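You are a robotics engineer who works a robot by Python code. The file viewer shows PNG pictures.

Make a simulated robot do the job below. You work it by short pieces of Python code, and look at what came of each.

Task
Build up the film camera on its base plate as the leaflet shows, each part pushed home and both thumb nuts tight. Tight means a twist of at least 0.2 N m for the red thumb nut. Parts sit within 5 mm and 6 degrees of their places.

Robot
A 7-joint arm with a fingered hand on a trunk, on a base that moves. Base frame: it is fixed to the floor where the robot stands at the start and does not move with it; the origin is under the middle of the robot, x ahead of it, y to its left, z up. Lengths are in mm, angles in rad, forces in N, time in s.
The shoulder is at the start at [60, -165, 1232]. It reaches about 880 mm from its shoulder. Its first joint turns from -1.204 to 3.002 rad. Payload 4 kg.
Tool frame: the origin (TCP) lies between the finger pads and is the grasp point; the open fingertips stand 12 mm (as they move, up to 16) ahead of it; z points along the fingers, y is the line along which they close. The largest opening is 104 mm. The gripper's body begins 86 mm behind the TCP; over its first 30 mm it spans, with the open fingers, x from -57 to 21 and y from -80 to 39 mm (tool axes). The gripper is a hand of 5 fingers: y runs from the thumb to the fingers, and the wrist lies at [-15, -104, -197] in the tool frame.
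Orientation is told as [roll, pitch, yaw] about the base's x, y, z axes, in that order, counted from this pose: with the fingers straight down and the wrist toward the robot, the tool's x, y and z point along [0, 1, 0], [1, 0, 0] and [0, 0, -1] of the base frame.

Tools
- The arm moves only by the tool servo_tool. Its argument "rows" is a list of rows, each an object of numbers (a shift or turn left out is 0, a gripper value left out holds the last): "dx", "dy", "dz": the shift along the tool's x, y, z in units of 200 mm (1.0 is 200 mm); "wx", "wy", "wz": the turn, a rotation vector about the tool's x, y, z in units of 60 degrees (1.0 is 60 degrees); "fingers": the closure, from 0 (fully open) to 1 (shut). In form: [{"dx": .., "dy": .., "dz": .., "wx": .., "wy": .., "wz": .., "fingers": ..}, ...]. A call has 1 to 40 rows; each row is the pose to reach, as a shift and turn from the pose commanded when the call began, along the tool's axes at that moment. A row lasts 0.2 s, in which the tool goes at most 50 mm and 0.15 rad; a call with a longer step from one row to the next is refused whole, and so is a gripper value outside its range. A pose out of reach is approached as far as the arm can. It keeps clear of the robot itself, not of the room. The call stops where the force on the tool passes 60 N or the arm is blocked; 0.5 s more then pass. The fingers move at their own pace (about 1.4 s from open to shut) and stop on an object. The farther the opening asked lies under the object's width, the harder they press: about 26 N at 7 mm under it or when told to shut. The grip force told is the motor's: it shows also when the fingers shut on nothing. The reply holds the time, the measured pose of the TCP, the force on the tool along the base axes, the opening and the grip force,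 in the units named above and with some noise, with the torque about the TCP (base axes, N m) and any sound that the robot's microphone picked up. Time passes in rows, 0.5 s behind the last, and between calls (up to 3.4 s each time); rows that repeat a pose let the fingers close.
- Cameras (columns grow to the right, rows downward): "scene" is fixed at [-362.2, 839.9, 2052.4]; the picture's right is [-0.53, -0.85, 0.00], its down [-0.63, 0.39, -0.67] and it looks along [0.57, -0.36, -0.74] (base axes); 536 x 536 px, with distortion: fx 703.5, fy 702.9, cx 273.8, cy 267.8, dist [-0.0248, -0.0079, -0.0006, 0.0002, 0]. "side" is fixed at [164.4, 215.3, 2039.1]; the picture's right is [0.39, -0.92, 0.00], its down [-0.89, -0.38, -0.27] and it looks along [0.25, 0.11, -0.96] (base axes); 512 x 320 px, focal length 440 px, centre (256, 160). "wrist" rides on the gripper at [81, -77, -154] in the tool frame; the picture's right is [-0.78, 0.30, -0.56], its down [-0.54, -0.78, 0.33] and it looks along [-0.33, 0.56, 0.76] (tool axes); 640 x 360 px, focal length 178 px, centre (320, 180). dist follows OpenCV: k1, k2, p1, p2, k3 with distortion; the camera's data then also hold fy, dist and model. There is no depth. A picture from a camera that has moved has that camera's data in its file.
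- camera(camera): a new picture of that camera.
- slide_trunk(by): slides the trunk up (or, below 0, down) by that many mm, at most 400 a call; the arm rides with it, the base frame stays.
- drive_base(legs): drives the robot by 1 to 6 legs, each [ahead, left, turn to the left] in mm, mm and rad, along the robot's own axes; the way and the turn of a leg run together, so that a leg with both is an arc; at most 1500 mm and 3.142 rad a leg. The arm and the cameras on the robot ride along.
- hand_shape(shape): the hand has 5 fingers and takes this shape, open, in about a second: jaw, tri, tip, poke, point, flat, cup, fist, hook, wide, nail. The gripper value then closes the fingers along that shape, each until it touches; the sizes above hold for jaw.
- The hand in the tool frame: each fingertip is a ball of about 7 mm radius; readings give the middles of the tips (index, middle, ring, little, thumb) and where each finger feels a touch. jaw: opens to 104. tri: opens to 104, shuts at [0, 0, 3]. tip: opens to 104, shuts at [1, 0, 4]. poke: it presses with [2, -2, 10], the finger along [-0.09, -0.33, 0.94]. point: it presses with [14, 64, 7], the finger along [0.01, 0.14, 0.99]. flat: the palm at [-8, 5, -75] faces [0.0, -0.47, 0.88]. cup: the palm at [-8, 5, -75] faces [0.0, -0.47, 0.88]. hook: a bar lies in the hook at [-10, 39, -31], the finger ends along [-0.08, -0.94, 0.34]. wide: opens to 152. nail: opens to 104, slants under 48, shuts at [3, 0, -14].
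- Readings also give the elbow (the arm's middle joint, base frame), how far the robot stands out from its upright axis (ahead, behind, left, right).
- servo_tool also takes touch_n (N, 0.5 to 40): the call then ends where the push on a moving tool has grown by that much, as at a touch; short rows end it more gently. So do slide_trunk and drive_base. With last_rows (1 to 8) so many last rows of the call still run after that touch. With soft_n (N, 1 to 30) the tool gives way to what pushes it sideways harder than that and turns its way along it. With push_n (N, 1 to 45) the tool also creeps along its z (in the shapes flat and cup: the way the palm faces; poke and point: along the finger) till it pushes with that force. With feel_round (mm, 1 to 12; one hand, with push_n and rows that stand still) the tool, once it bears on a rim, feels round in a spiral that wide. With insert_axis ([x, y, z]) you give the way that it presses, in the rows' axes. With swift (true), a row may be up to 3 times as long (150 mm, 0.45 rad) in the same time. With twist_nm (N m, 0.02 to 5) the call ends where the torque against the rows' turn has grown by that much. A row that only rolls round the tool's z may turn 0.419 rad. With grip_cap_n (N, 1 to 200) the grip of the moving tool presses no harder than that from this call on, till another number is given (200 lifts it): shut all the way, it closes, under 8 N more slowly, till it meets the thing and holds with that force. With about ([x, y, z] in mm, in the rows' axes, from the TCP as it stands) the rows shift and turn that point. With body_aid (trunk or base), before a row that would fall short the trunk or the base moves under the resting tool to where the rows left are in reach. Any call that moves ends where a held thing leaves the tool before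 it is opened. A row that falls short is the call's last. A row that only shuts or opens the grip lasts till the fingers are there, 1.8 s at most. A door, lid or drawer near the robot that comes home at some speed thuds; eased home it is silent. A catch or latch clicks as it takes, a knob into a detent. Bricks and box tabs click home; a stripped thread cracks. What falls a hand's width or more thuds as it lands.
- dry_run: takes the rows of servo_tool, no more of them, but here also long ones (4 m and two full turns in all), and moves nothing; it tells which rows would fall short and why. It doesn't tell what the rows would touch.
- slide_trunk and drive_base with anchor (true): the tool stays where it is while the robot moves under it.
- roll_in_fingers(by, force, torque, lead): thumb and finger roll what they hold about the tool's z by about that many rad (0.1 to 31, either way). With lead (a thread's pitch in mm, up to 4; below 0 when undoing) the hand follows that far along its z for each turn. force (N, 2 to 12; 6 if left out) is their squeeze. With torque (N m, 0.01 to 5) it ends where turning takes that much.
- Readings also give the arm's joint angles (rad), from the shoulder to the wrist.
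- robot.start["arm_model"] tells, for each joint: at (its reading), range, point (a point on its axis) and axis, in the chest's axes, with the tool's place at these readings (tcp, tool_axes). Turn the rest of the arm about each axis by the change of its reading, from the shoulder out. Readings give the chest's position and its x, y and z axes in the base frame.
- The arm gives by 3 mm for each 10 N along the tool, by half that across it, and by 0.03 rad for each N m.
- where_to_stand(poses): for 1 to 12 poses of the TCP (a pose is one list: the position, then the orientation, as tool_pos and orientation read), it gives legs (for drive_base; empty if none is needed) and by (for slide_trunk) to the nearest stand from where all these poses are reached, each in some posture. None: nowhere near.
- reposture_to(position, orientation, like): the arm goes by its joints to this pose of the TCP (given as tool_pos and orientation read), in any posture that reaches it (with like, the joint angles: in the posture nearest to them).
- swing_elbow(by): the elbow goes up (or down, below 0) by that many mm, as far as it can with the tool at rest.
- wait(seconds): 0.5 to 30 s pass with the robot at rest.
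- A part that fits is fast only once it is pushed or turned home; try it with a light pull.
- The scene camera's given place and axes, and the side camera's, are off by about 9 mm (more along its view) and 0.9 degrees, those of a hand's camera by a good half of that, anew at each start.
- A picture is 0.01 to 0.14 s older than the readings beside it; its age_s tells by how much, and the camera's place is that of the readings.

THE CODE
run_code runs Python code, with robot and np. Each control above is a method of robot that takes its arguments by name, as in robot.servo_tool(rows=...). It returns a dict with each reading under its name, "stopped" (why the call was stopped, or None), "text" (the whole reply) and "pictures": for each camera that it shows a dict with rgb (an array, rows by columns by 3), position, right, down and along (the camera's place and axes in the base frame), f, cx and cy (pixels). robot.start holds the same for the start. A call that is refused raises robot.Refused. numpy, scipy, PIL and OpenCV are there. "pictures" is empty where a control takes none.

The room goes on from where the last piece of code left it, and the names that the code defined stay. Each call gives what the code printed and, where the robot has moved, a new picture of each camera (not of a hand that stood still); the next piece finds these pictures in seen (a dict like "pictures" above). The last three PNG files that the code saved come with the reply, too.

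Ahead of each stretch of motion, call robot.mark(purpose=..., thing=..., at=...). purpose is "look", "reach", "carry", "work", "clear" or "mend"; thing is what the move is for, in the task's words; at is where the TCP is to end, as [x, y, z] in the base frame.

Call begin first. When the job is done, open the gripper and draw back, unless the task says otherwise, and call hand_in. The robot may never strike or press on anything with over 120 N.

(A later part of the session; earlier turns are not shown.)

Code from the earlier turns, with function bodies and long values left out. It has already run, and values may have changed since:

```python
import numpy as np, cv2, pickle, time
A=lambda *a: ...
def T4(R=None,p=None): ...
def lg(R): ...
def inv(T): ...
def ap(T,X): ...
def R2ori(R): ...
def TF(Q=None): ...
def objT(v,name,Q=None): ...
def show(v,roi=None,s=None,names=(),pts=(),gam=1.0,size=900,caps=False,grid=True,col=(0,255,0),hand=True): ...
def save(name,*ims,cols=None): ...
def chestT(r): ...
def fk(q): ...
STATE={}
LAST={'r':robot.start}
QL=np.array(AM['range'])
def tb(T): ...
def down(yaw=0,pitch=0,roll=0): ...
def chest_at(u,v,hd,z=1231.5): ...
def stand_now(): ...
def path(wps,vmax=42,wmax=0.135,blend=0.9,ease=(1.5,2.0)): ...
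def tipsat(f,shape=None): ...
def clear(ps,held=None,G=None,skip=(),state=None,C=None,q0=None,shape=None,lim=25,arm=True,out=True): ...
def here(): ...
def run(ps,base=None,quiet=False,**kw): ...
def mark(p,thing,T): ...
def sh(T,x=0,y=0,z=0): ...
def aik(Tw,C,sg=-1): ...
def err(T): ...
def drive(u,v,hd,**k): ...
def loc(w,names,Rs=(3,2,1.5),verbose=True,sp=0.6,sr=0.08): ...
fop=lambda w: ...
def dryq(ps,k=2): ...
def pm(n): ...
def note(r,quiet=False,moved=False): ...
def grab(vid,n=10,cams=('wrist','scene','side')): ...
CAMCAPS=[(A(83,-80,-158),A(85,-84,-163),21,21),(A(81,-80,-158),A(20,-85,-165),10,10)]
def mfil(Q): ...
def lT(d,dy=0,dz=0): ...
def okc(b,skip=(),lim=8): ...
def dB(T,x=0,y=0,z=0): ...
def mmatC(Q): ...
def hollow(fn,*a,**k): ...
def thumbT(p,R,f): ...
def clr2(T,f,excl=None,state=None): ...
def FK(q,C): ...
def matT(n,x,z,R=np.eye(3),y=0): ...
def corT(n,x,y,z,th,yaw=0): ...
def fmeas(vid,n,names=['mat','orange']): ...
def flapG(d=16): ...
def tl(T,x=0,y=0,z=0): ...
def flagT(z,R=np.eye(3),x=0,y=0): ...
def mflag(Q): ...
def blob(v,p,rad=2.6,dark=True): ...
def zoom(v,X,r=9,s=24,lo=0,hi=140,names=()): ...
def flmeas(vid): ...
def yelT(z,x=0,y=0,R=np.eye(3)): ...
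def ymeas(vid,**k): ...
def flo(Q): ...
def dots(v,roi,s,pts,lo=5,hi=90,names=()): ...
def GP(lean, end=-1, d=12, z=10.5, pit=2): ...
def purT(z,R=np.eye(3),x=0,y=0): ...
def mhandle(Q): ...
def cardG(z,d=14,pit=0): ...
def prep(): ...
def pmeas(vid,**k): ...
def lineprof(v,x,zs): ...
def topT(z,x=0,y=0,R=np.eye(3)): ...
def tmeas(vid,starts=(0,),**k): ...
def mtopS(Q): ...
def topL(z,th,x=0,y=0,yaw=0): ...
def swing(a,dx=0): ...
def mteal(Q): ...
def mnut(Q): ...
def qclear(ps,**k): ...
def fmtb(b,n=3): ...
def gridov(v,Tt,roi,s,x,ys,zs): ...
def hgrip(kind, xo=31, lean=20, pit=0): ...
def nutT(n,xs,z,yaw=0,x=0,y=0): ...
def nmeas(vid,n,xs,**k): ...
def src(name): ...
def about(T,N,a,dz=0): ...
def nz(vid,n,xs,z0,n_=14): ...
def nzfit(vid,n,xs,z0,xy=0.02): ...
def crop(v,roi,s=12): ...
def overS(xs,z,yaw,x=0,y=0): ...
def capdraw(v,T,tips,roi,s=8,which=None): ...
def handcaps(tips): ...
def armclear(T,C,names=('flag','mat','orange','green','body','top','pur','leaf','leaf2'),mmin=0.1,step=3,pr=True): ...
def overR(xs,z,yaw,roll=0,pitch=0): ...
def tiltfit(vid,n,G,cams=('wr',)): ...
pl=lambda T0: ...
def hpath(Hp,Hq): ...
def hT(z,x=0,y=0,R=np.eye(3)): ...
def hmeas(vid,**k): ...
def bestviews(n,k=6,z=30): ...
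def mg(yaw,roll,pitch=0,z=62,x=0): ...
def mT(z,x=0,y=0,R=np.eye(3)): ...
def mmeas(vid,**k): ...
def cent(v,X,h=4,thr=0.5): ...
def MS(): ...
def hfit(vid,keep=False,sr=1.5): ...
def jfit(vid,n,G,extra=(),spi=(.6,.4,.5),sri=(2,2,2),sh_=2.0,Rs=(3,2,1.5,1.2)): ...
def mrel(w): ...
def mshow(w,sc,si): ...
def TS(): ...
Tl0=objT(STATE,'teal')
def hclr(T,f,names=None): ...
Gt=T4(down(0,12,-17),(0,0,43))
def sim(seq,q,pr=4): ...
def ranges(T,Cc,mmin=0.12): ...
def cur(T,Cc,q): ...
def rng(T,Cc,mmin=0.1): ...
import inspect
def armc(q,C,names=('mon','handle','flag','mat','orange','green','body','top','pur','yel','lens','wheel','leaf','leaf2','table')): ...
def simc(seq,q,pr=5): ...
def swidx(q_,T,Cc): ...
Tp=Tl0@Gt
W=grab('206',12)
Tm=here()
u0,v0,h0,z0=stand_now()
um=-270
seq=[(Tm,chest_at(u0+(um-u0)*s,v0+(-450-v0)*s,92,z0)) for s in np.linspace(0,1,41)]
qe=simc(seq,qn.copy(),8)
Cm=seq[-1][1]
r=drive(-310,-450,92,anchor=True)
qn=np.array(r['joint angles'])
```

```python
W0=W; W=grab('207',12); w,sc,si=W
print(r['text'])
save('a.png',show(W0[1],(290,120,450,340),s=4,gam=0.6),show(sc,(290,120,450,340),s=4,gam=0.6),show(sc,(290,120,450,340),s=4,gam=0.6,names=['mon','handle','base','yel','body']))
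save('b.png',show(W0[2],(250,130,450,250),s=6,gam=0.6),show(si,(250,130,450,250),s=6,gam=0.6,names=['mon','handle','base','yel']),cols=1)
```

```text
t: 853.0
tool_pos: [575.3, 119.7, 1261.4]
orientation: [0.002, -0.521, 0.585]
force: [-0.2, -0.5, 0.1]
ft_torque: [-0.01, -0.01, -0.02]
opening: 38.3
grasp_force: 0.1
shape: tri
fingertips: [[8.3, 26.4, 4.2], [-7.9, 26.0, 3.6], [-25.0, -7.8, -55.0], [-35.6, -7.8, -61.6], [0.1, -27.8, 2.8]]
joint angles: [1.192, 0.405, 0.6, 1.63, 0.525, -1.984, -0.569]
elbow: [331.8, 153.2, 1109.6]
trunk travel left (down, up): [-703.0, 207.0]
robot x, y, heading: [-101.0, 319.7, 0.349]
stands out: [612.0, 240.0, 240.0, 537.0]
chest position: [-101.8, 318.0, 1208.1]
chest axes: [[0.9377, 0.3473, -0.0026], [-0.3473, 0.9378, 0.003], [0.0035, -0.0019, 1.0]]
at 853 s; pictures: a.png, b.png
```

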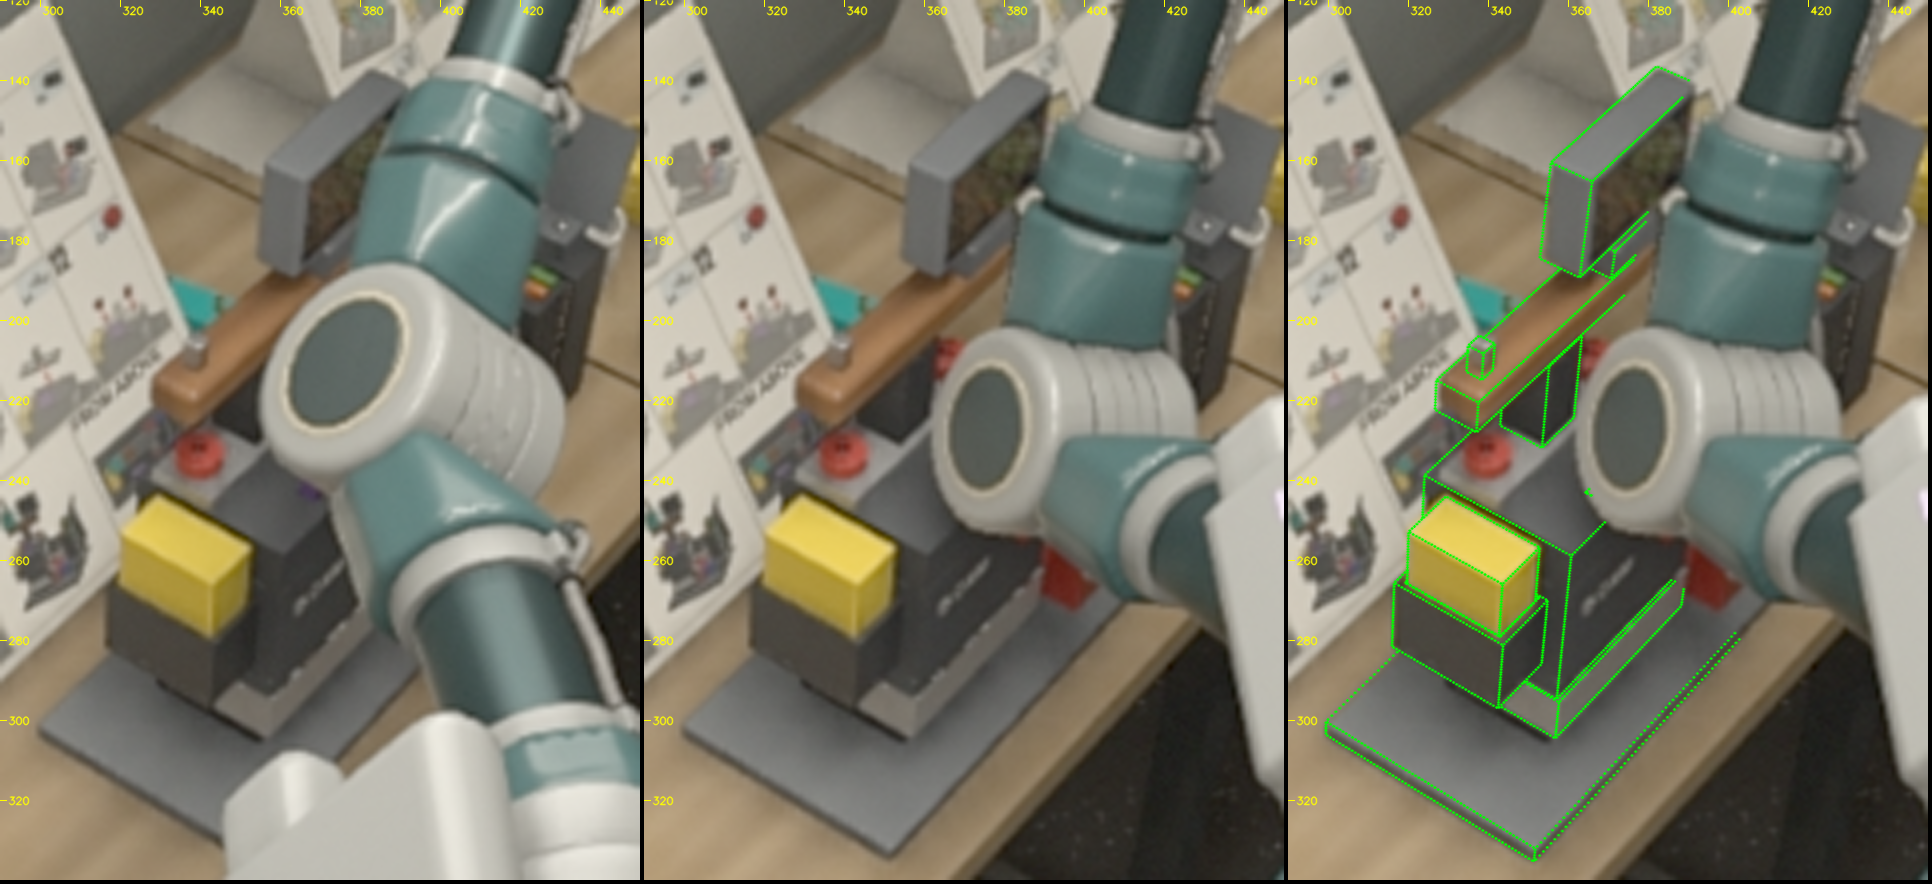

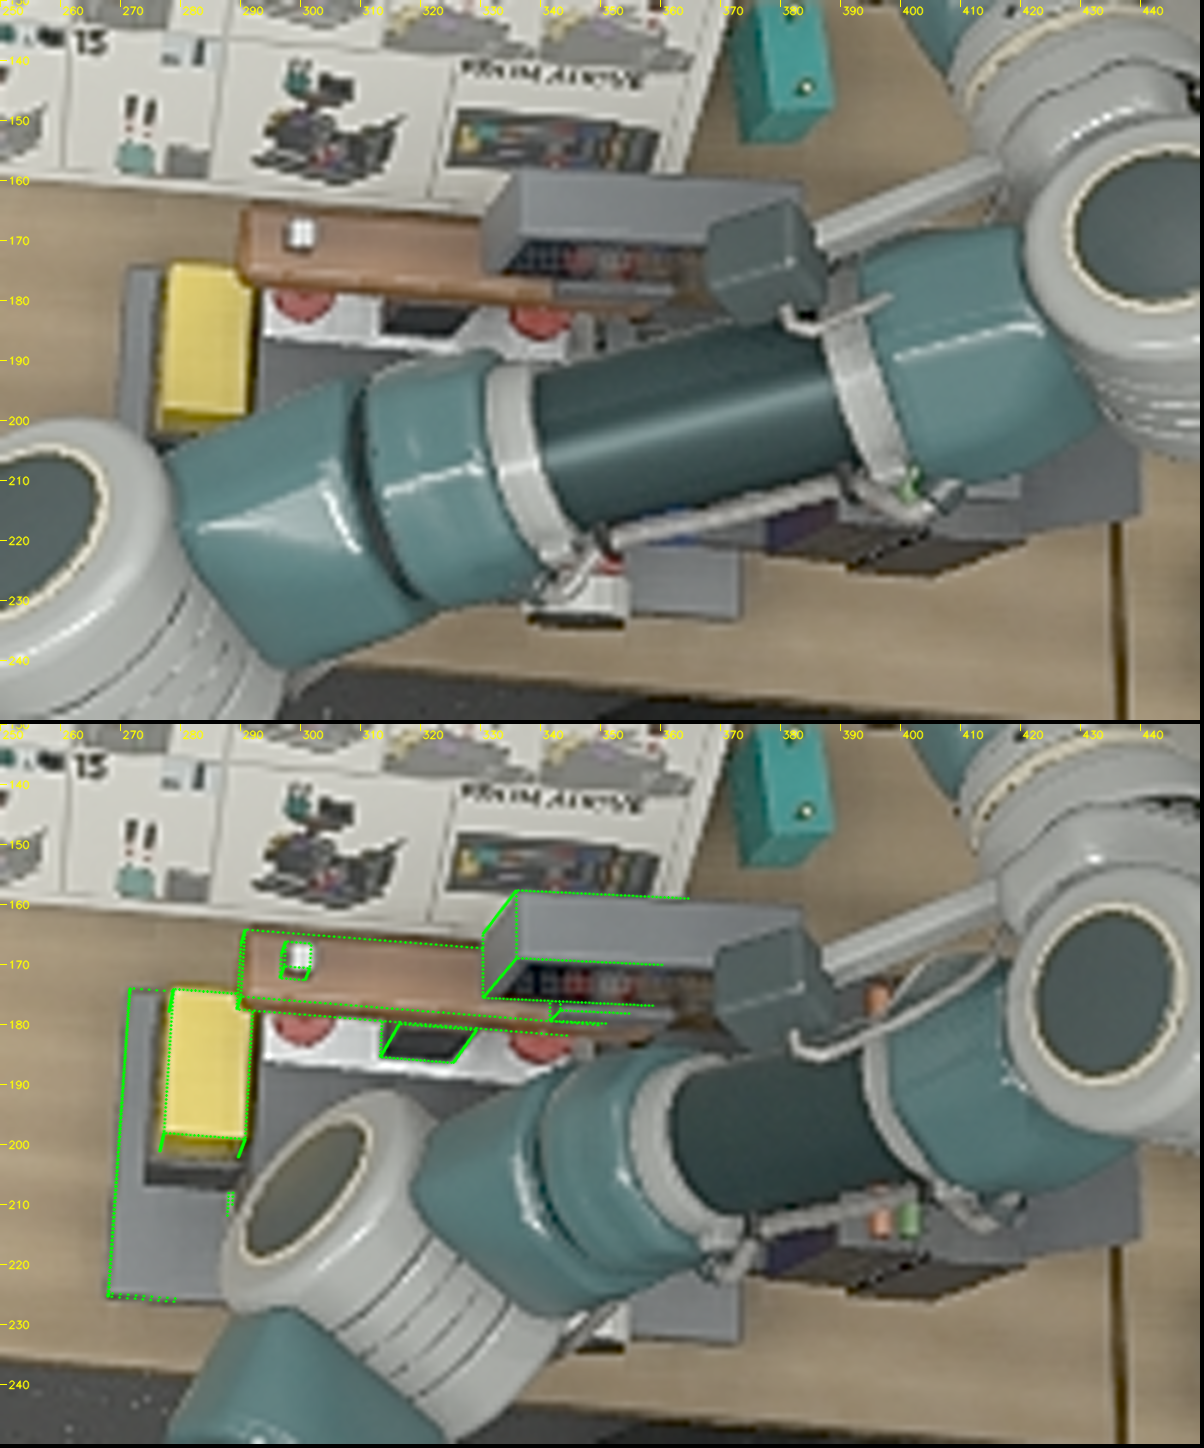

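```python
Tm=here(); C=chestT(LAST['r']); u0,v0,h0,z0=stand_now()
def tabl(T,Cc,rg=range(22,42,2)):
    qa,m,et=aik(T,Cc); return ' '.join('%d:%.0f(%.2f)'%(i,armc(qa[i],Cc)[0],m[i]) for i in rg)
for tgt in (TF()@T4(down(45,30,0),(120,120,440)),TF()@T4(down(55,35,-10),(130,110,450))):
    ps=path([(Tm,0.6),(tgt,0.6)])
    for T,f in ps: print(np.round(tb(T)[:3,3]),tabl(T,C))
    qe=simc([(T,C) for T,f in ps],qn.copy(),2); print(swidx(qe,tgt,C))
    for uu in (-200,-100,0): print(uu,tabl(tgt,chest_at(uu,-440,92,z0),range(14,34,2)))
```

```text
[ 93. 128. 402.] 22:129(0.81) 24:114(0.66) 26:96(0.52) 28:77(0.37) 30:54(0.24) 32:27(0.13) 34:10(0.03) 36:14(-0.04) 38:8(-0.08) 40:23(-0.09)
[100. 126. 411.] 22:138(0.78) 24:123(0.64) 26:104(0.50) 28:83(0.36) 30:63(0.23) 32:40(0.11) 34:24(0.01) 36:17(-0.07) 38:8(-0.12) 40:20(-0.14)
[106. 124. 421.] 22:147(0.72) 24:129(0.59) 26:111(0.46) 28:90(0.33) 30:68(0.20) 32:49(0.08) 34:35(-0.02) 36:22(-0.10) 38:14(-0.16) 40:21(-0.19)
[113. 122. 430.] 22:152(0.63) 24:133(0.51) 26:116(0.40) 28:95(0.28) 30:74(0.16) 32:55(0.05) 34:42(-0.04) 36:31(-0.13) 38:21(-0.18) 40:26(-0.22)
[118. 121. 438.] 22:154(0.54) 24:137(0.44) 26:118(0.34) 28:99(0.23) 30:78(0.13) 32:62(0.03) 34:49(-0.06) 36:41(-0.14) 38:31(-0.20) 40:34(-0.23)
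[120. 120. 440.] 22:154(0.49) 24:137(0.41) 26:119(0.31) 28:99(0.21) 30:80(0.11) 32:65(0.02) 34:53(-0.07) 36:44(-0.14) 38:36(-0.20) 40:39(-0.23)
   0 el [  63. -143.  232.] clr 47 body [ 1.06  0.67  0.38  1.58  0.91 -1.79 -0.36] m 0.22 e 0.000
   2 el [ 108. -172.  273.] clr 82 mon [ 1.15  0.87  0.2   1.33  1.28 -1.73 -0.49] m 0.28 e 0.000
   4 el [ 128. -186.  324.] clr 106 mon [ 1.37  0.98 -0.1   1.03  1.56 -1.74 -0.7 ] m 0.27 e 0.000
 worst (47, 'body', 0)
27
-200 14:218(0.10) 16:210(0.34) 18:185(0.56) 20:157(0.75) 22:124(0.67) 24:91(0.53) 26:59(0.39) 28:36(0.25) 30:33(0.11) 32:41(-0.02)
-100 14:223(0.31) 16:215(0.52) 18:189(0.78) 20:157(0.85) 22:120(0.74) 24:79(0.58) 26:34(0.42) 28:-8(0.27) 30:-24(0.11) 32:4(-0.03)
0 14:223(0.50) 16:223(0.71) 18:197(0.71) 20:165(0.71) 22:128(0.71) 24:85(0.57) 26:40(0.41) 28:-10(0.25) 30:-58(0.10) 32:-19(-0.03)
[ 94. 128. 402.] 22:129(0.82) 24:114(0.67) 26:97(0.52) 28:78(0.38) 30:54(0.25) 32:26(0.13) 34:9(0.04) 36:14(-0.04) 38:8(-0.08) 40:23(-0.09)
[100. 124. 411.] 22:139(0.82) 24:124(0.67) 26:106(0.53) 28:86(0.39) 30:65(0.25) 32:38(0.13) 34:20(0.03) 36:19(-0.06) 38:9(-0.11) 40:19(-0.13)
[108. 121. 421.] 22:149(0.79) 24:129(0.65) 26:112(0.51) 28:94(0.38) 30:73(0.24) 32:53(0.12) 34:34(0.01) 36:24(-0.08) 38:13(-0.14) 40:18(-0.18)
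[115. 117. 431.] 22:152(0.73) 24:132(0.61) 26:114(0.48) 28:102(0.35) 30:80(0.22) 32:60(0.10) 34:43(-0.01) 36:30(-0.10) 38:20(-0.17) 40:21(-0.21)
[123. 114. 440.] 22:155(0.64) 24:135(0.53) 26:119(0.42) 28:108(0.30) 30:87(0.19) 32:66(0.08) 34:50(-0.03) 36:39(-0.12) 38:27(-0.19) 40:26(-0.23)
[128. 111. 448.] 22:158(0.55) 24:139(0.47) 26:125(0.36) 28:112(0.26) 30:91(0.15) 32:73(0.05) 34:58(-0.05) 36:48(-0.13) 38:38(-0.20) 40:37(-0.25)
[130. 110. 450.] 22:159(0.50) 24:141(0.44) 26:127(0.34) 28:113(0.24) 30:93(0.14) 32:76(0.04) 34:61(-0.05) 36:52(-0.13) 38:42(-0.20) 40:41(-0.25)
   0 el [  61. -142.  231.] clr 46 body [ 1.06  0.66  0.39  1.59  0.9  -1.79 -0.37] m 0.22 e 0.000
   2 el [ 101. -170.  258.] clr 80 mon [ 1.09  0.83  0.29  1.4   1.23 -1.72 -0.52] m 0.29 e 0.000
   4 el [ 124. -185.  298.] clr 104 mon [ 1.24  0.95  0.11  1.15  1.51 -1.73 -0.75] m 0.28 e 0.000
   6 el [ 133. -193.  326.] clr 118 mon [ 1.36  1.   -0.07  0.99  1.67 -1.74 -0.89] m 0.27 e 0.000
 worst (46, 'body', 0)
28
-200 14:226(-0.05) 16:213(0.20) 18:191(0.43) 20:165(0.63) 22:134(0.72) 24:101(0.59) 26:69(0.45) 28:43(0.31) 30:32(0.17) 32:36(0.03)
-100 14:229(0.14) 16:220(0.42) 18:197(0.66) 20:168(0.81) 22:134(0.81) 24:94(0.67) 26:52(0.51) 28:9(0.35) 30:-22(0.19) 32:-9(0.03)
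0 14:229(0.53) 16:227(0.66) 18:206(0.66) 20:177(0.66) 22:143(0.66) 24:103(0.66) 26:59(0.50) 28:11(0.34) 30:-38(0.18) 32:-37(0.03)
at 853 s; pictures: none, as the robot has not moved
```

```python
tgt=TF()@T4(down(48,28,-3),(120,122,438))
ps=path([(here(),fop(38)),(tgt,fop(38))],wmax=0.10)
print(len(ps),dryq(ps,1))
r=run(ps)
qn=np.array(r['joint angles']); print(np.round(qn,2),np.round(ap(inv(TF()),A(*r['elbow']))),swidx(qn,here(),chestT(r)),armc(qn,chestT(r)),stand_now())
```

```text
8 OK
t 855.0 stop:None | tcp [120.5 121.  438.4] F [ 1.1 -0.5 -0.1] M [ 0.02  0.   -0.03] open 38.3 grip 0.0 
[ 1.45  0.79  0.2   0.97  1.19 -1.97 -0.81] [  87. -139.  333.] 31 (np.float64(69.938828435555), 'mon', array([  91.22, -140.36,  330.58])) (np.float64(-306.9495802456131), np.float64(-450.4956648190873), np.float64(91.97607512998722), np.float64(1204.4))
at 855 s; pictures: scene, wrist, side
```

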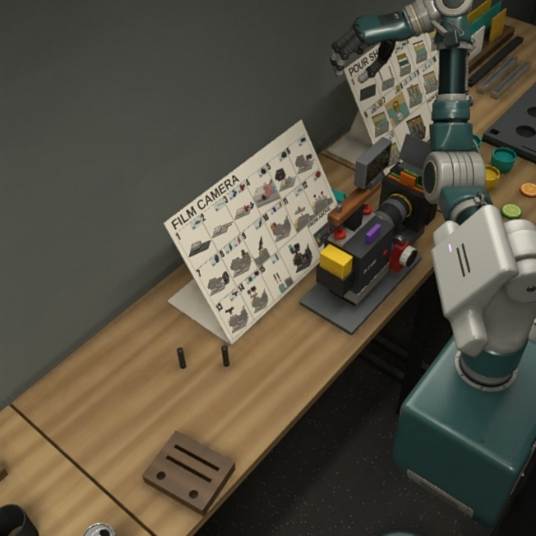

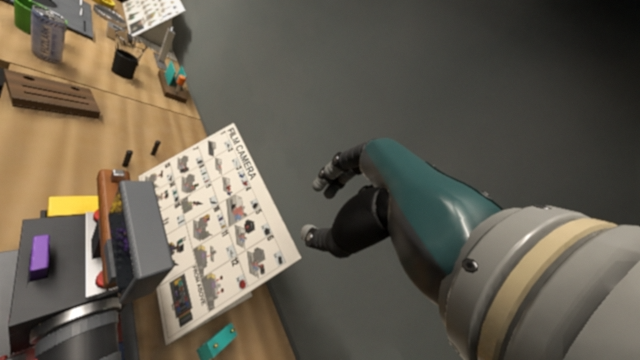

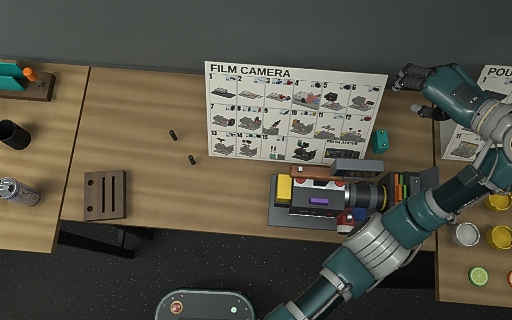

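```python
W=grab('208',12); w,sc,si=W
loc(w,['leaf','teal','table','body'],sp=1.5,sr=0.25)
save('a.png',show(w,(0,130,260,360),s=4,gam=0.7),show(w,(0,130,260,360),s=4,gam=0.7,names=['mon','handle','teal','pur','yel','ant1','ant2']))
save('b.png',show(sc,(290,120,450,340),s=5,gam=0.6),show(sc,(290,120,450,340),s=5,gam=0.6,names=['mon','handle','pur','mat','flag','wheel']))
Tm=here(); C=chestT(LAST['r']); u0,v0,h0,z0=stand_now(); q,m,et=aik(Tm,C)
for idx in (24,22,20):
    qt=q[idx]; print('idx',idx,np.round(qt,2),round(m[idx],2),np.round(et[idx]))
    for s in (0.25,0.5,0.75):
        qq=qn+(qt-qn)*s; T=C@fk(qq)[0]; print('   ',s,np.round(tb(T)[:3,3]),'ang %.0f'%np.degrees(np.linalg.norm(lg(inv(Tm)@T))),'%.0f %s'%armc(qq,C)[:2],np.round(armc(qq,C)[2]))
for uu in (-200,-100,0): print(uu,tabl(Tm,chest_at(uu,-440,92,z0),range(14,34,2)))
```

```text
loc [-1.22  0.27  1.38  0.06  0.07 -0.08]
idx 24 [ 1.56  1.11 -0.57  0.96  1.85 -1.62 -0.8 ] 0.38 [ 150. -214.  355.]
    0.25 [118. 121. 450.] ang 3 88 mon [ 108. -157.  339.]
    0.5 [116. 122. 454.] ang 4 104 mon [ 123. -175.  346.]
    0.75 [116. 123. 449.] ang 3 120 mon [ 137. -194.  351.]
idx 22 [ 1.71  1.18 -0.89  0.96  2.04 -1.53 -0.84] 0.47 [ 159. -234.  372.]
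    0.25 [112. 122. 461.] ang 5 93 mon [ 111. -160.  347.]
    0.5 [107. 124. 467.] ang 7 116 mon [ 128. -183.  360.]
    0.75 [109. 124. 458.] ang 5 136 mon [ 145. -208.  368.]
idx 20 [ 1.94  1.22 -1.29  0.96  2.23 -1.45 -0.89] 0.47 [ 165. -252.  393.]
    0.25 [102. 123. 476.] ang 8 100 mon [ 112. -162.  360.]
    0.5 [ 92. 125. 484.] ang 11 129 mon [ 131. -189.  380.]
    0.75 [ 98. 125. 469.] ang 8 152 mon [ 149. -220.  392.]
-200 14:218(0.13) 16:210(0.36) 18:184(0.57) 20:155(0.75) 22:122(0.63) 24:88(0.49) 26:56(0.36) 28:35(0.22) 30:34(0.08) 32:39(-0.05)
-100 14:225(0.33) 16:215(0.54) 18:188(0.78) 20:155(0.85) 22:117(0.70) 24:74(0.54) 26:29(0.39) 28:-12(0.23) 30:-24(0.08) 32:5(-0.06)
0 14:225(0.48) 16:219(0.74) 18:193(0.74) 20:161(0.74) 22:124(0.70) 24:81(0.54) 26:36(0.37) 28:-14(0.22) 30:-63(0.07) 32:-15(-0.06)
at 855 s; pictures: b.png
```

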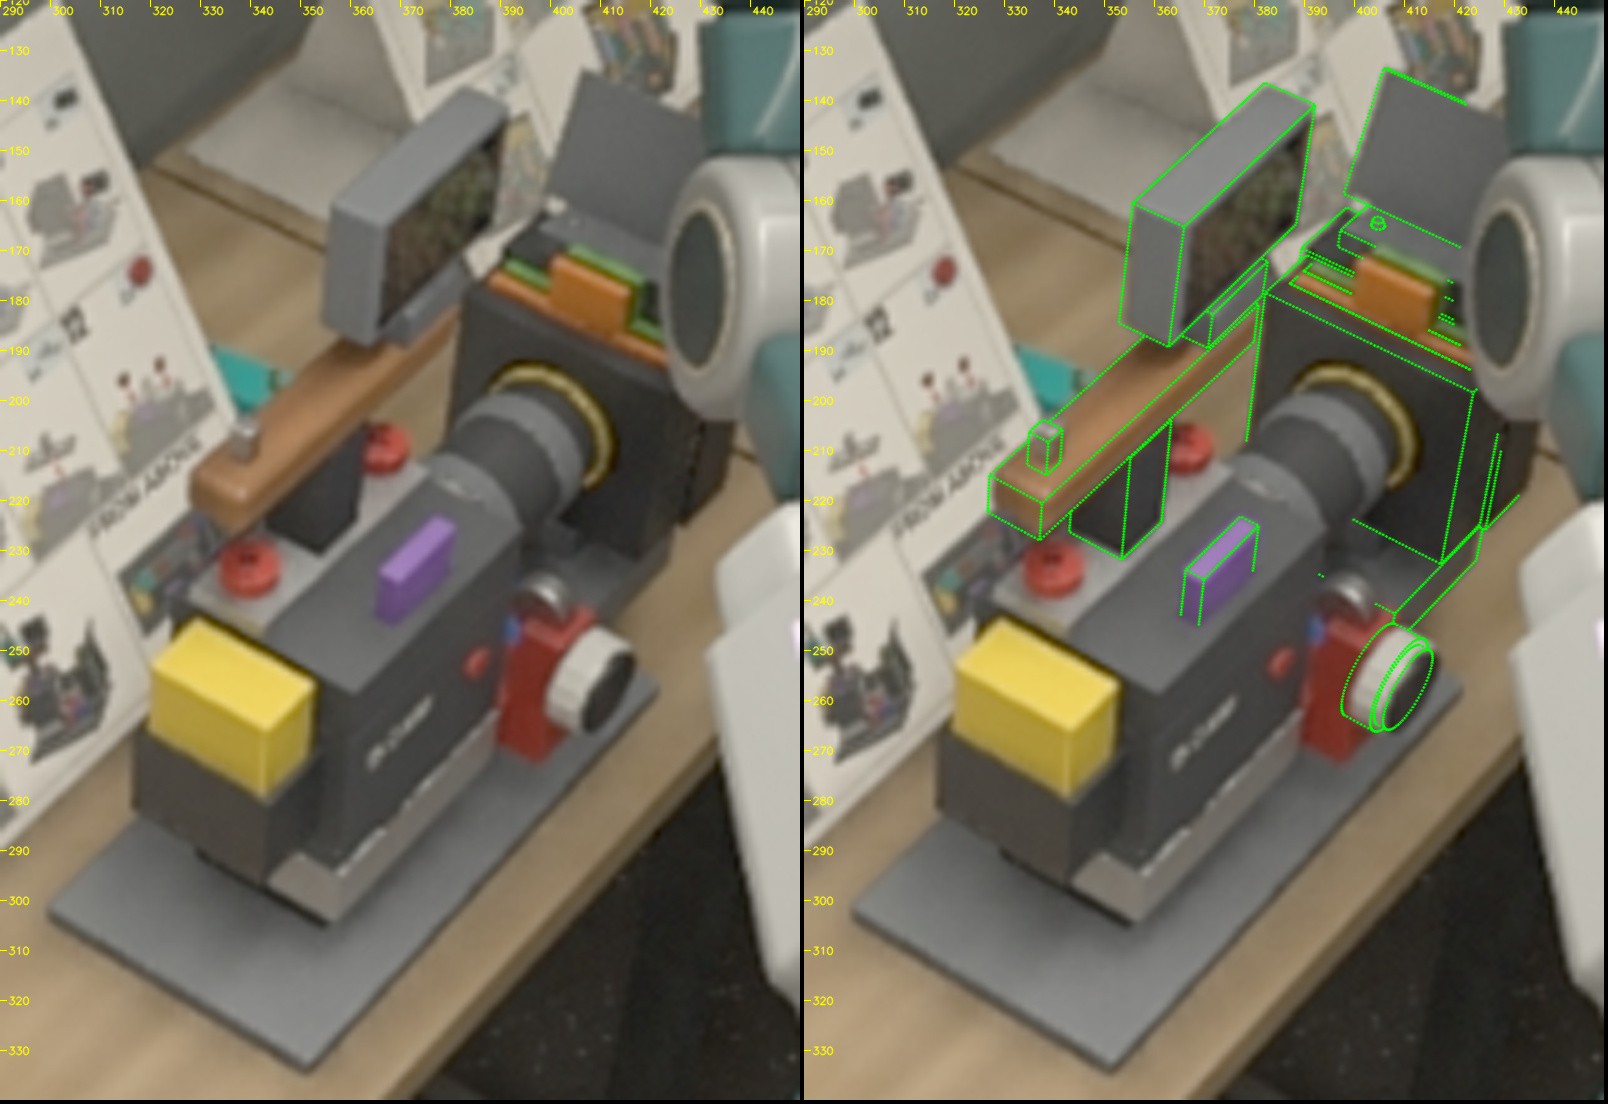

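```python
def ik0(Tw,q0,C,it=20):
    Tt=inv(C)@Tw; q=np.array(q0,float)
    for i in range(it):
        T,p,a=fk(q); e=np.r_[(Tt[:3,3]-T[:3,3])/200,lg(Tt[:3,:3]@T[:3,:3].T)]
        J=np.vstack([np.cross(a,T[:3,3]-p).T/200,a.T]); m=np.minimum(q-QL[:,0],QL[:,1]-q)
        w=np.clip(m/0.06,0.05,1); Jw=J*w; dq=w*(Jw.T@np.linalg.solve(Jw@Jw.T+1e-4*np.eye(6),e))
        q=np.clip(q+dq*min(1,0.3/max(np.abs(dq).max(),1e-9)),QL[:,0],QL[:,1])
        if np.abs(e).max()<5e-4: break
    return q,np.abs(e).max()
def sim0(seq,q,pr=5):
    worst=(999,)
    for i,(T,Cc) in enumerate(seq):
        q,e=ik0(T,q,Cc); d,n,el=armc(q,Cc); mg_=np.minimum(q-QL[:,0],QL[:,1]-q).min()
        if d<worst[0]: worst=(round(d),n,i)
        if pr and (i%pr==0 or i==len(seq)-1): print('  ',i,'el',np.round(el),'idx',swidx(q,T,Cc),'clr %.0f %s'%(d,n),np.round(q,2),'m %.2f e %.3f'%(mg_,e))
    print(' worst',worst); return q
Told=TF()@T4(down(15,30,0),(88,129,399))
sim0([(Told,chest_at(-507.5+198.6*s,-459.8+8.5*s,92,1209)) for s in np.linspace(0,1,21)],A(1.52,0.82,0.55,0.74,0.54,-1.71,-0.98),20)
tgt=TF()@T4(down(50,26,-4),(126,130,425)); q,m,et=aik(tgt,C)
for idx in (20,18):
    qt=q[idx]; print('idx',idx,np.round(qt,2),round(m[idx],2),np.round(et[idx]))
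    for s in (0.25,0.5,0.75):
        qq=qn+(qt-qn)*s; T=C@fk(qq)[0]; print('   ',s,np.round(tb(T)[:3,3]),'ang %.0f'%np.degrees(np.linalg.norm(lg(inv(Tm)@T))),'%.0f %s'%armc(qq,C)[:2],np.round(armc(qq,C)[2]))
    qe=sim0([(tgt,chest_at(u0+(0-u0)*s,v0+(-430-v0)*s,92,z0)) for s in np.linspace(0,1,21)],qt,10)
    C3=chest_at(0,-430,92,z0)
    ps=path([(tgt,0.6),(sh(Tp,6,-5,250),0.6),(sh(Tp,4,0,90),0.6),(Tp,0.6)])
    qe=sim0([(T,C3) for T,f in ps],qe,4)
```

```text
0 el [ -98. -160.  350.] idx 35 clr 88 mon [ 1.51  0.81  0.56  0.76  0.54 -1.71 -0.97] m 0.30 e 0.000
   20 el [-14. -90. 246.] idx 34 clr 3 pur [ 1.18  0.4   0.6   1.63  0.52 -1.98 -0.57] m 0.03 e 0.000
 worst (3, 'pur', 20)
idx 20 [ 1.91  1.19 -1.27  0.9   2.2  -1.49 -0.96] 0.4 [ 159. -240.  394.]
    0.25 [101. 126. 469.] ang 8 96 mon [ 110. -160.  358.]
    0.5 [ 93. 130. 473.] ang 11 121 mon [ 127. -184.  379.]
    0.75 [101. 132. 456.] ang 9 142 mon [ 144. -211.  391.]
   0 el [ 159. -241.  395.] idx 20 clr 156 mon [ 1.91  1.19 -1.27  0.9   2.21 -1.48 -0.96] m 0.52 e 0.000
   10 el [ 323. -249.  384.] idx 19 clr 167 flag [ 1.88  1.26 -1.3   1.48  2.13 -1.15 -0.55] m 0.73 e 0.000
   20 el [ 452. -198.  406.] idx 17 clr 195 flag [ 1.93  1.1  -1.37  1.77  1.89 -0.94 -0.09] m 0.74 e 0.000
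 worst (156, 'mon', 0)
   0 el [ 452. -197.  403.] idx 17 clr 194 flag [ 1.91  1.11 -1.37  1.75  1.93 -0.95 -0.18] m 0.76 e 0.000
   4 el [ 439. -169.  371.] idx 17 clr 165 flag [ 1.69  1.04 -1.31  1.46  2.24 -1.2  -1.03] m 0.62 e 0.000
   8 el [ 430. -154.  329.] idx 17 clr 107 flag [ 1.48  0.99 -1.34  1.34  2.27 -1.26 -1.48] m 0.59 e 0.000
   12 el [ 419. -153.  271.] idx 15 clr 58 flag [ 1.22  0.94 -1.38  1.26  2.29 -1.07 -1.73] m 0.57 e 0.000
   13 el [ 417. -152.  267.] idx 15 clr 55 leaf2 [ 1.2   0.93 -1.38  1.25  2.29 -1.06 -1.75] m 0.57 e 0.000
 worst (55, 'leaf2', 13)
idx 18 [ 2.15  1.19 -1.68  0.9   2.4  -1.42 -1.02] 0.4 [ 161. -254.  417.]
    0.25 [ 87. 128. 482.] ang 11 101 mon [ 109. -160.  371.]
    0.5 [ 73. 132. 487.] ang 15 133 mon [ 126. -188.  399.]
    0.75 [ 87. 133. 465.] ang 12 156 mon [ 144. -220.  414.]
   0 el [ 161. -254.  417.] idx 18 clr 169 mon [ 2.14  1.2  -1.68  0.9   2.4  -1.41 -1.02] m 0.46 e 0.000
   10 el [ 324. -264.  411.] idx 17 clr 187 flag [ 2.19  1.26 -1.71  1.48  2.27 -1.07 -0.62] m 0.59 e 0.000
   20 el [ 453. -220.  446.] idx 15 clr 217 flag [ 2.25  1.1  -1.78  1.77  2.05 -0.8  -0.17] m 0.72 e 0.000
 worst (169, 'mon', 0)
   0 el [ 453. -218.  441.] idx 16 clr 214 flag [ 2.22  1.11 -1.76  1.75  2.09 -0.81 -0.26] m 0.75 e 0.000
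   4 el [ 442. -181.  407.] idx 16 clr 183 flag [ 1.93  1.05 -1.65  1.46  2.42 -1.11 -1.13] m 0.45 e 0.000
   8 el [ 431. -157.  366.] idx 15 clr 114 flag [ 1.7   1.   -1.67  1.34  2.45 -1.17 -1.57] m 0.41 e 0.000
   12 el [ 420. -145.  306.] idx 14 clr 57 flag [ 1.41  0.95 -1.69  1.26  2.5  -0.99 -1.83] m 0.37 e 0.000
   13 el [ 418. -144.  301.] idx 13 clr 55 leaf2 [ 1.39  0.94 -1.69  1.25  2.5  -0.98 -1.85] m 0.36 e 0.000
 worst (55, 'leaf2', 13)
at 855 s; pictures: none, as the robot has not moved
```

```python
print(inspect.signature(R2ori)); print(R2ori(here()[:3,:3]),LAST['r']['orientation'],np.round(here()[:3,3],1),LAST['r']['tool_pos'])
r=note(robot.reposture_to(position=[float(a) for a in tgt[:3,3]],orientation=[float(a) for a in R2ori(tgt[:3,:3])],like=[float(a) for a in q[20]]))
qn=np.array(r['joint angles']); print(np.round(qn,2),np.round(ap(inv(TF()),A(*r['elbow']))),swidx(qn,here(),chestT(r)),armc(qn,chestT(r)),stand_now())
u0,v0,h0,z0=stand_now(); Tm=here()
qe=sim0([(Tm,chest_at(u0+(0-u0)*s,v0+(-430-v0)*s,92,z0)) for s in np.linspace(0,1,21)],qn,10)
```

```text
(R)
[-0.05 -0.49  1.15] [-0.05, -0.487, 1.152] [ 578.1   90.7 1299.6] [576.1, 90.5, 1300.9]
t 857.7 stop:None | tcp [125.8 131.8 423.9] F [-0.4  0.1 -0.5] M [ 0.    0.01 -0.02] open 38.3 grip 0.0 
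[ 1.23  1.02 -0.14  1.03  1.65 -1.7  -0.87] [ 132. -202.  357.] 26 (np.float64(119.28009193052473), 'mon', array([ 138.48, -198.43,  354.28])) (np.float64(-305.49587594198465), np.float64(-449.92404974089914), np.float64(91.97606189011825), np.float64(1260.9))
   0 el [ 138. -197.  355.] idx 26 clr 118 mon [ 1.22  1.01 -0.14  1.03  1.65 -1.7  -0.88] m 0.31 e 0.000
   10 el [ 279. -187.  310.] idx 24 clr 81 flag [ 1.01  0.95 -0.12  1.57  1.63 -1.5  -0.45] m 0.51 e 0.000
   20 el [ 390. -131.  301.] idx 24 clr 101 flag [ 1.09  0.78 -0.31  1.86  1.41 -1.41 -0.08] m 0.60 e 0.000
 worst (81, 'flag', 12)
at 858 s; pictures: scene, wrist, side
```

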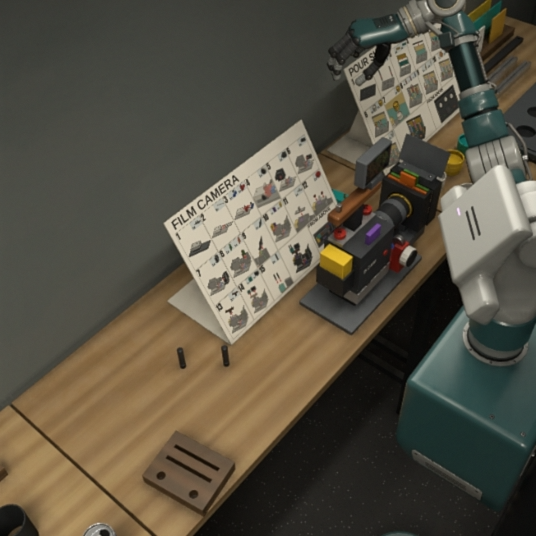

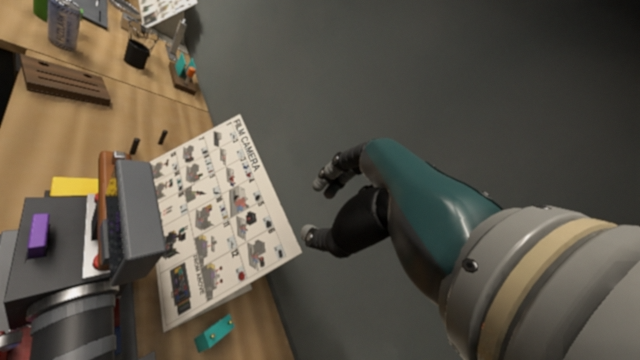

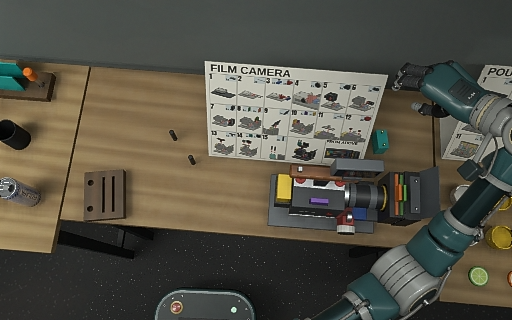

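```python
r=drive(0,-430,92,anchor=True)
qn=np.array(r['joint angles']); print(np.round(qn,2),np.round(ap(inv(TF()),A(*r['elbow']))),swidx(qn,here(),chestT(r)),armc(qn,chestT(r)))
W=grab('209',12); w,sc,si=W
loc(w,['leaf','teal','table','body'],sp=1.5,sr=0.25)
C3=chestT(r)
ps=path([(here(),0.6),(sh(Tp,6,-5,250),0.6),(sh(Tp,4,0,90),0.6),(Tp,0.6)])
qe=sim0([(T,C3) for T,f in ps],qn,2)
```

```text
t 864.4 stop:None | tcp [129.7 127.5 425. ] F [-0.  -0.4 -0.7] M [-0.01  0.    0.02] open 38.3 grip 0.1 
stand [  -0.4 -431.9   91.8 1261.2]
[ 1.08  0.78 -0.3   1.87  1.41 -1.42 -0.08] [ 389. -137.  300.] 24 (np.float64(102.743881426982), 'flag', array([ 390.16, -134.99,  299.25]))
loc [-1.12  0.51  1.56  0.07  0.01 -0.08]
   0 el [ 389. -136.  296.] idx 24 clr 101 flag [ 1.07  0.78 -0.3   1.84  1.43 -1.42 -0.15] m 0.59 e 0.000
   2 el [ 388. -139.  285.] idx 24 clr 95 flag [ 1.02  0.77 -0.3   1.69  1.58 -1.46 -0.54] m 0.55 e 0.000
   4 el [ 380. -133.  282.] idx 24 clr 86 flag [ 1.03  0.74 -0.33  1.51  1.68 -1.57 -0.92] m 0.43 e 0.000
   6 el [ 372. -128.  277.] idx 23 clr 74 flag [ 1.02  0.71 -0.38  1.36  1.7  -1.67 -1.22] m 0.34 e 0.000
   8 el [ 369. -144.  247.] idx 23 clr 60 flag [ 0.9   0.7  -0.39  1.33  1.67 -1.61 -1.39] m 0.40 e 0.000
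   10 el [ 362. -160.  217.] idx 23 clr 44 flag [ 0.77  0.67 -0.4   1.26  1.63 -1.51 -1.53] m 0.49 e 0.000
   12 el [ 349. -168.  195.] idx 23 clr 45 flag [ 0.7   0.63 -0.42  1.16  1.61 -1.44 -1.68] m 0.57 e 0.000
   13 el [ 346. -169.  192.] idx 22 clr 47 flag [ 0.69  0.62 -0.42  1.14  1.6  -1.43 -1.7 ] m 0.58 e 0.000
 worst (41, 'flag', 11)
at 864 s; pictures: scene, wrist, side
```

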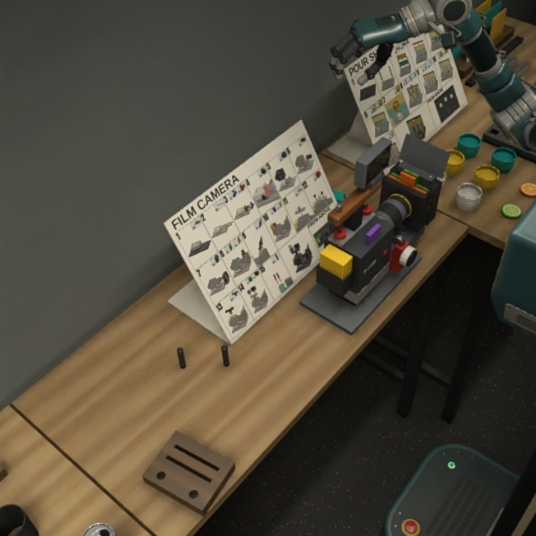

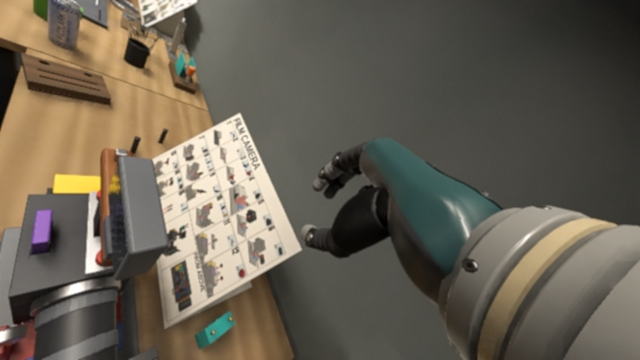

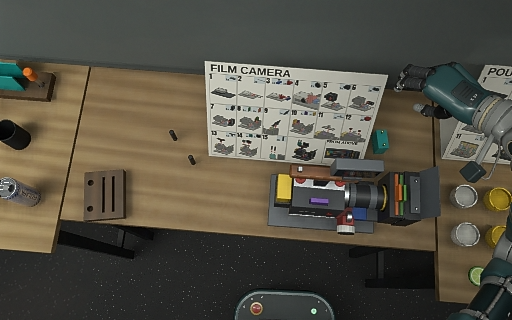

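```python
Tp=Tl0@Gt
print(np.round(tb(objT(STATE,'teal')),2)); print(np.round(tb(Tl0),2)); print(CAMCAPS)
f38=fop(38)
for z in (320,280,240,200,170,140,110,90,70):
    s=[]
    for dx,dy in ((4,0),(4,15),(4,30),(15,15),(15,30),(30,15),(30,30)):
        b=clear([(sh(Tp,dx,dy,z),f38)],shape='tri',arm=False,out=False,lim=60)
        n,(d,g,i)=min(b.items(),key=lambda a:a[1][0]) if b else ('-',(60,'',0))
        s.append('%s:%.0f %s/%s'%((dx,dy),d,n,g))
    print(z,' | '.join(s))
```

```text
[[ -0.13  -0.99   0.   182.6 ]
 [  0.99  -0.13   0.   174.94]
 [  0.     0.     1.     0.  ]
 [  0.     0.     0.     1.  ]]
[[ -0.13  -0.99   0.   182.6 ]
 [  0.99  -0.13   0.   174.94]
 [  0.     0.     1.     0.  ]
 [  0.     0.     0.     1.  ]]
[(array([  83.,  -80., -158.]), array([  85.,  -84., -163.]), 21, 21), (array([  81.,  -80., -158.]), array([  20.,  -85., -165.]), 10, 10)]
320 (4, 0):60 -/ | (4, 15):60 -/ | (4, 30):60 -/ | (15, 15):60 -/ | (15, 30):60 -/ | (30, 15):60 -/ | (30, 30):60 -/
280 (4, 0):60 -/ | (4, 15):60 -/ | (4, 30):60 -/ | (15, 15):60 -/ | (15, 30):60 -/ | (30, 15):60 -/ | (30, 30):60 -/
240 (4, 0):60 -/ | (4, 15):57 leaf/mid | (4, 30):45 leaf/mid | (15, 15):60 -/ | (15, 30):50 leaf/mid | (30, 15):60 -/ | (30, 30):60 -/
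200 (4, 0):51 leaf/mid | (4, 15):39 leaf/mid | (4, 30):28 leaf/mid | (15, 15):45 leaf/mid | (15, 30):36 leaf/mid | (30, 15):56 leaf/mid | (30, 30):48 leaf/mid
170 (4, 0):37 leaf/mid | (4, 15):26 leaf/mid | (4, 30):18 leaf/mid | (15, 15):35 leaf/mid | (15, 30):28 leaf/mid | (30, 15):47 leaf/mid | (30, 30):41 leaf/mid
140 (4, 0):25 leaf/mid | (4, 15):17 leaf/mid | (4, 30):11 leaf/mid | (15, 15):27 leaf/mid | (15, 30):20 leaf/mid | (30, 15):40 leaf/mid | (30, 30):33 leaf/mid
110 (4, 0):16 leaf/mid | (4, 15):10 leaf/mid | (4, 30):4 leaf/mid | (15, 15):20 leaf/mid | (15, 30):13 leaf/mid | (30, 15):33 leaf/mid | (30, 30):27 leaf/mid
90 (4, 0):12 leaf/mid | (4, 15):5 leaf/mid | (4, 30):-1 leaf/mid | (15, 15):15 leaf/mid | (15, 30):10 leaf/mid | (30, 15):28 leaf/mid | (30, 30):25 leaf/mid
70 (4, 0):7 leaf/mid | (4, 15):0 leaf/mid | (4, 30):1 leaf/mid | (15, 15):11 leaf/mid | (15, 30):11 leaf/mid | (30, 15):26 leaf/mid | (30, 30):26 leaf/mid
at 864 s; pictures: none, as the robot has not moved
```

```python
offs=[(15,0,250),(15,0,140),(12,0,90),(12,0,55),(13,10,35),(3,14,20),(2,8,8),(2,0,0)]
for o in offs:
    b=clear([(sh(Tp,*o),f38)],shape='tri',arm=False,out=False,lim=70)
    print(o,', '.join('%s %.0f(%s)'%(n,d,g) for n,(d,g,i) in sorted(b.items(),key=lambda a:a[1][0])))
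psA=path([(here(),f38),(sh(Tp,15,-10,290),f38),(sh(Tp,15,0,150),f38),(sh(Tp,12,0,58),f38,35)])
clear(psA,shape='tri',lim=60)
print(dryq(psA,1))
print(np.round(tipsat(f38,'tri'),1)); print(handcaps(tipsat(f38,'tri')))
```

```text
(15, 0, 250) 
(15, 0, 140) leaf 33(mid), flag 59(cam)
(12, 0, 90) leaf 19(mid), flag 48(cam), teal 63(idx)
(12, 0, 55) leaf 10(mid), teal 30(idx), flag 59(cam), mat 66(cam)
(13, 10, 35) leaf 10(mid), teal 14(mid), table 63(thumb), leaf2 66(wjoint), mat 67(cam), flag 69(cam)
(3, 14, 20) teal 4(idx), leaf 9(mid), table 48(thumb), leaf2 57(wjoint), stand 57(idx), mat 58(cam), flag 66(cam)
(2, 8, 8) teal 1(idx), leaf 9(mid), table 36(thumb), stand 46(idx), mat 56(cam), leaf2 57(wjoint), flag 66(cam)
(2, 0, 0) teal 2(mid), leaf 7(mid), table 28(thumb), stand 39(idx), mat 54(cam), leaf2 59(wjoint), flag 66(cam)
clear(14): leaf 11(mid@13), teal 32(idx@13), flag 49(cam@11) | ik err 0.001, margins [1.85 1.09 2.12 0.68 1.13 0.3  1.4 ], qend [ 0.76  0.69 -0.45  1.22  1.67 -1.47 -1.6 ]
OK
[[  7.9  25.3   3.9]
 [ -9.3  26.1   4.1]
 [-25.6  -6.9 -53. ]
 [-37.7  -9.2 -56.6]
 [  0.  -26.5   2.5]]
[(array([ -15.,  -84., -168.]), array([ -15.,  -66., -145.]), 35, 33), (array([   2.,  -45., -120.]), array([  8.,  20., -86.]), 18, 13), (array([ -33.,  -45., -120.]), array([-44.,  16., -86.]), 18, 13), (array([ -15.,  -45., -120.]), array([-18.,  24., -88.]), 22, 13), (array([ 11.,  26., -76.]), array([  9.26,  39.64, -31.15]), 10, 9.5), (array([  9.26,  39.64, -31.15]), array([ 7.9 , 25.27,  3.85]), 9.5, 7.5), (array([-10.,  28., -76.]), array([ -9.61,  48.86, -30.65]), 10, 9.5), (array([ -9.61,  48.86, -30.65]), array([-9.3 , 26.15,  4.07]), 9.5, 7.5), (array([-28.,  26., -79.]), array([-27.,  16., -36.]), 10, 8.3), (array([-27.,  16., -36.]), array([-26.,  -7., -42.]),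 8.3, 8.0), (array([-45.,  20., -82.]), array([-42. ,  10.5, -45. ]), 10, 7.8), (array([-42. ,  10.5, -45. ]), array([-39.,  -7., -50.]), 7.8, 7.5), (array([  0., -26., -88.]), array([  0.  , -42.24, -42.84]), 16, 12), (array([  0.  , -42.24, -42.84]), array([  0.  , -26.49,   2.49]), 12, 7.5), (array([ -15., -104., -197.]), array([ -15. , -104.1, -197.1]), 43, 43)]
at 864 s; pictures: scene, wrist, side
```

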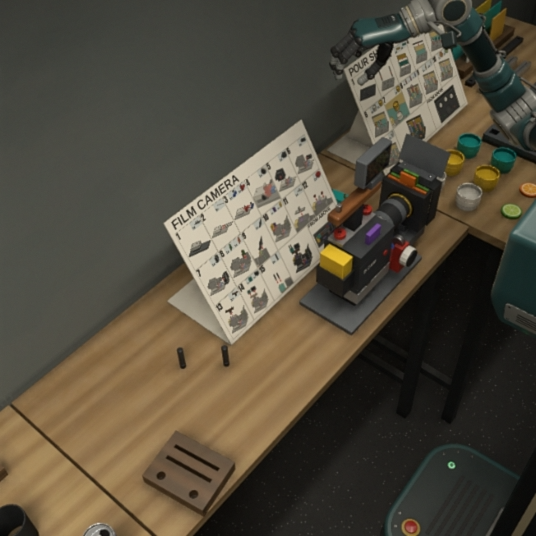

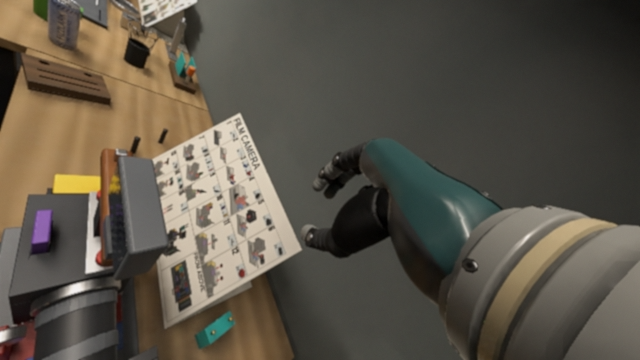

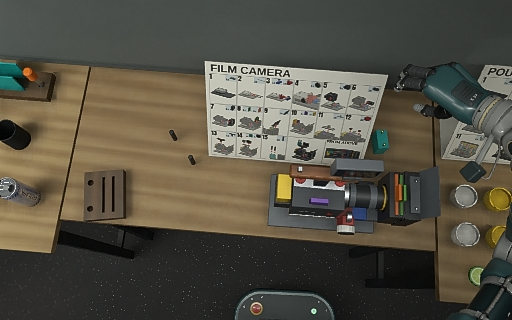

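```python
mark('reach','teal receiver',Tp)
psA=path([(here(),f38),(sh(Tp,18,-10,290),f38),(sh(Tp,18,0,150),f38),(sh(Tp,15,0,60),f38,35)])
r=run(psA)
qn=np.array(r['joint angles']); print(np.round(qn,2),np.round(ap(inv(TF()),A(*r['elbow']))),swidx(qn,here(),chestT(r)),armc(qn,chestT(r)),stand_now())
W=grab('210',12); w,sc,si=W
loc(w,['leaf','teal','table','base'],sp=1.5,sr=0.25)
err(psA[-1][0])
save('a.png',show(w,(130,100,400,360),s=3,gam=0.7),show(w,(130,100,400,360),s=3,gam=0.7,names=['teal','leaf']))
```

```text
t 868.2 stop:None | tcp [196.8 174.4 106.2] F [ 0.   0.  -1.3] M [-0.04  0.01  0.  ] open 38.3 grip 0.0 
[ 0.74  0.66 -0.37  1.24  1.61 -1.52 -1.58] [ 357. -165.  210.] 23 (np.float64(49.366148202525466), 'flag', array([ 360.08, -165.07,  208.67])) (np.float64(-0.36631107842069355), np.float64(-431.3943803922005), np.float64(91.80568401698312), np.float64(1261.2))
loc [-0.64 -0.13  0.18 -0.03 -0.02 -0.05]
err tool axes [-0.91  1.29 -2.92] [0.14 0.03 0.17]
at 868 s; pictures: scene, wrist, side, a.png
```

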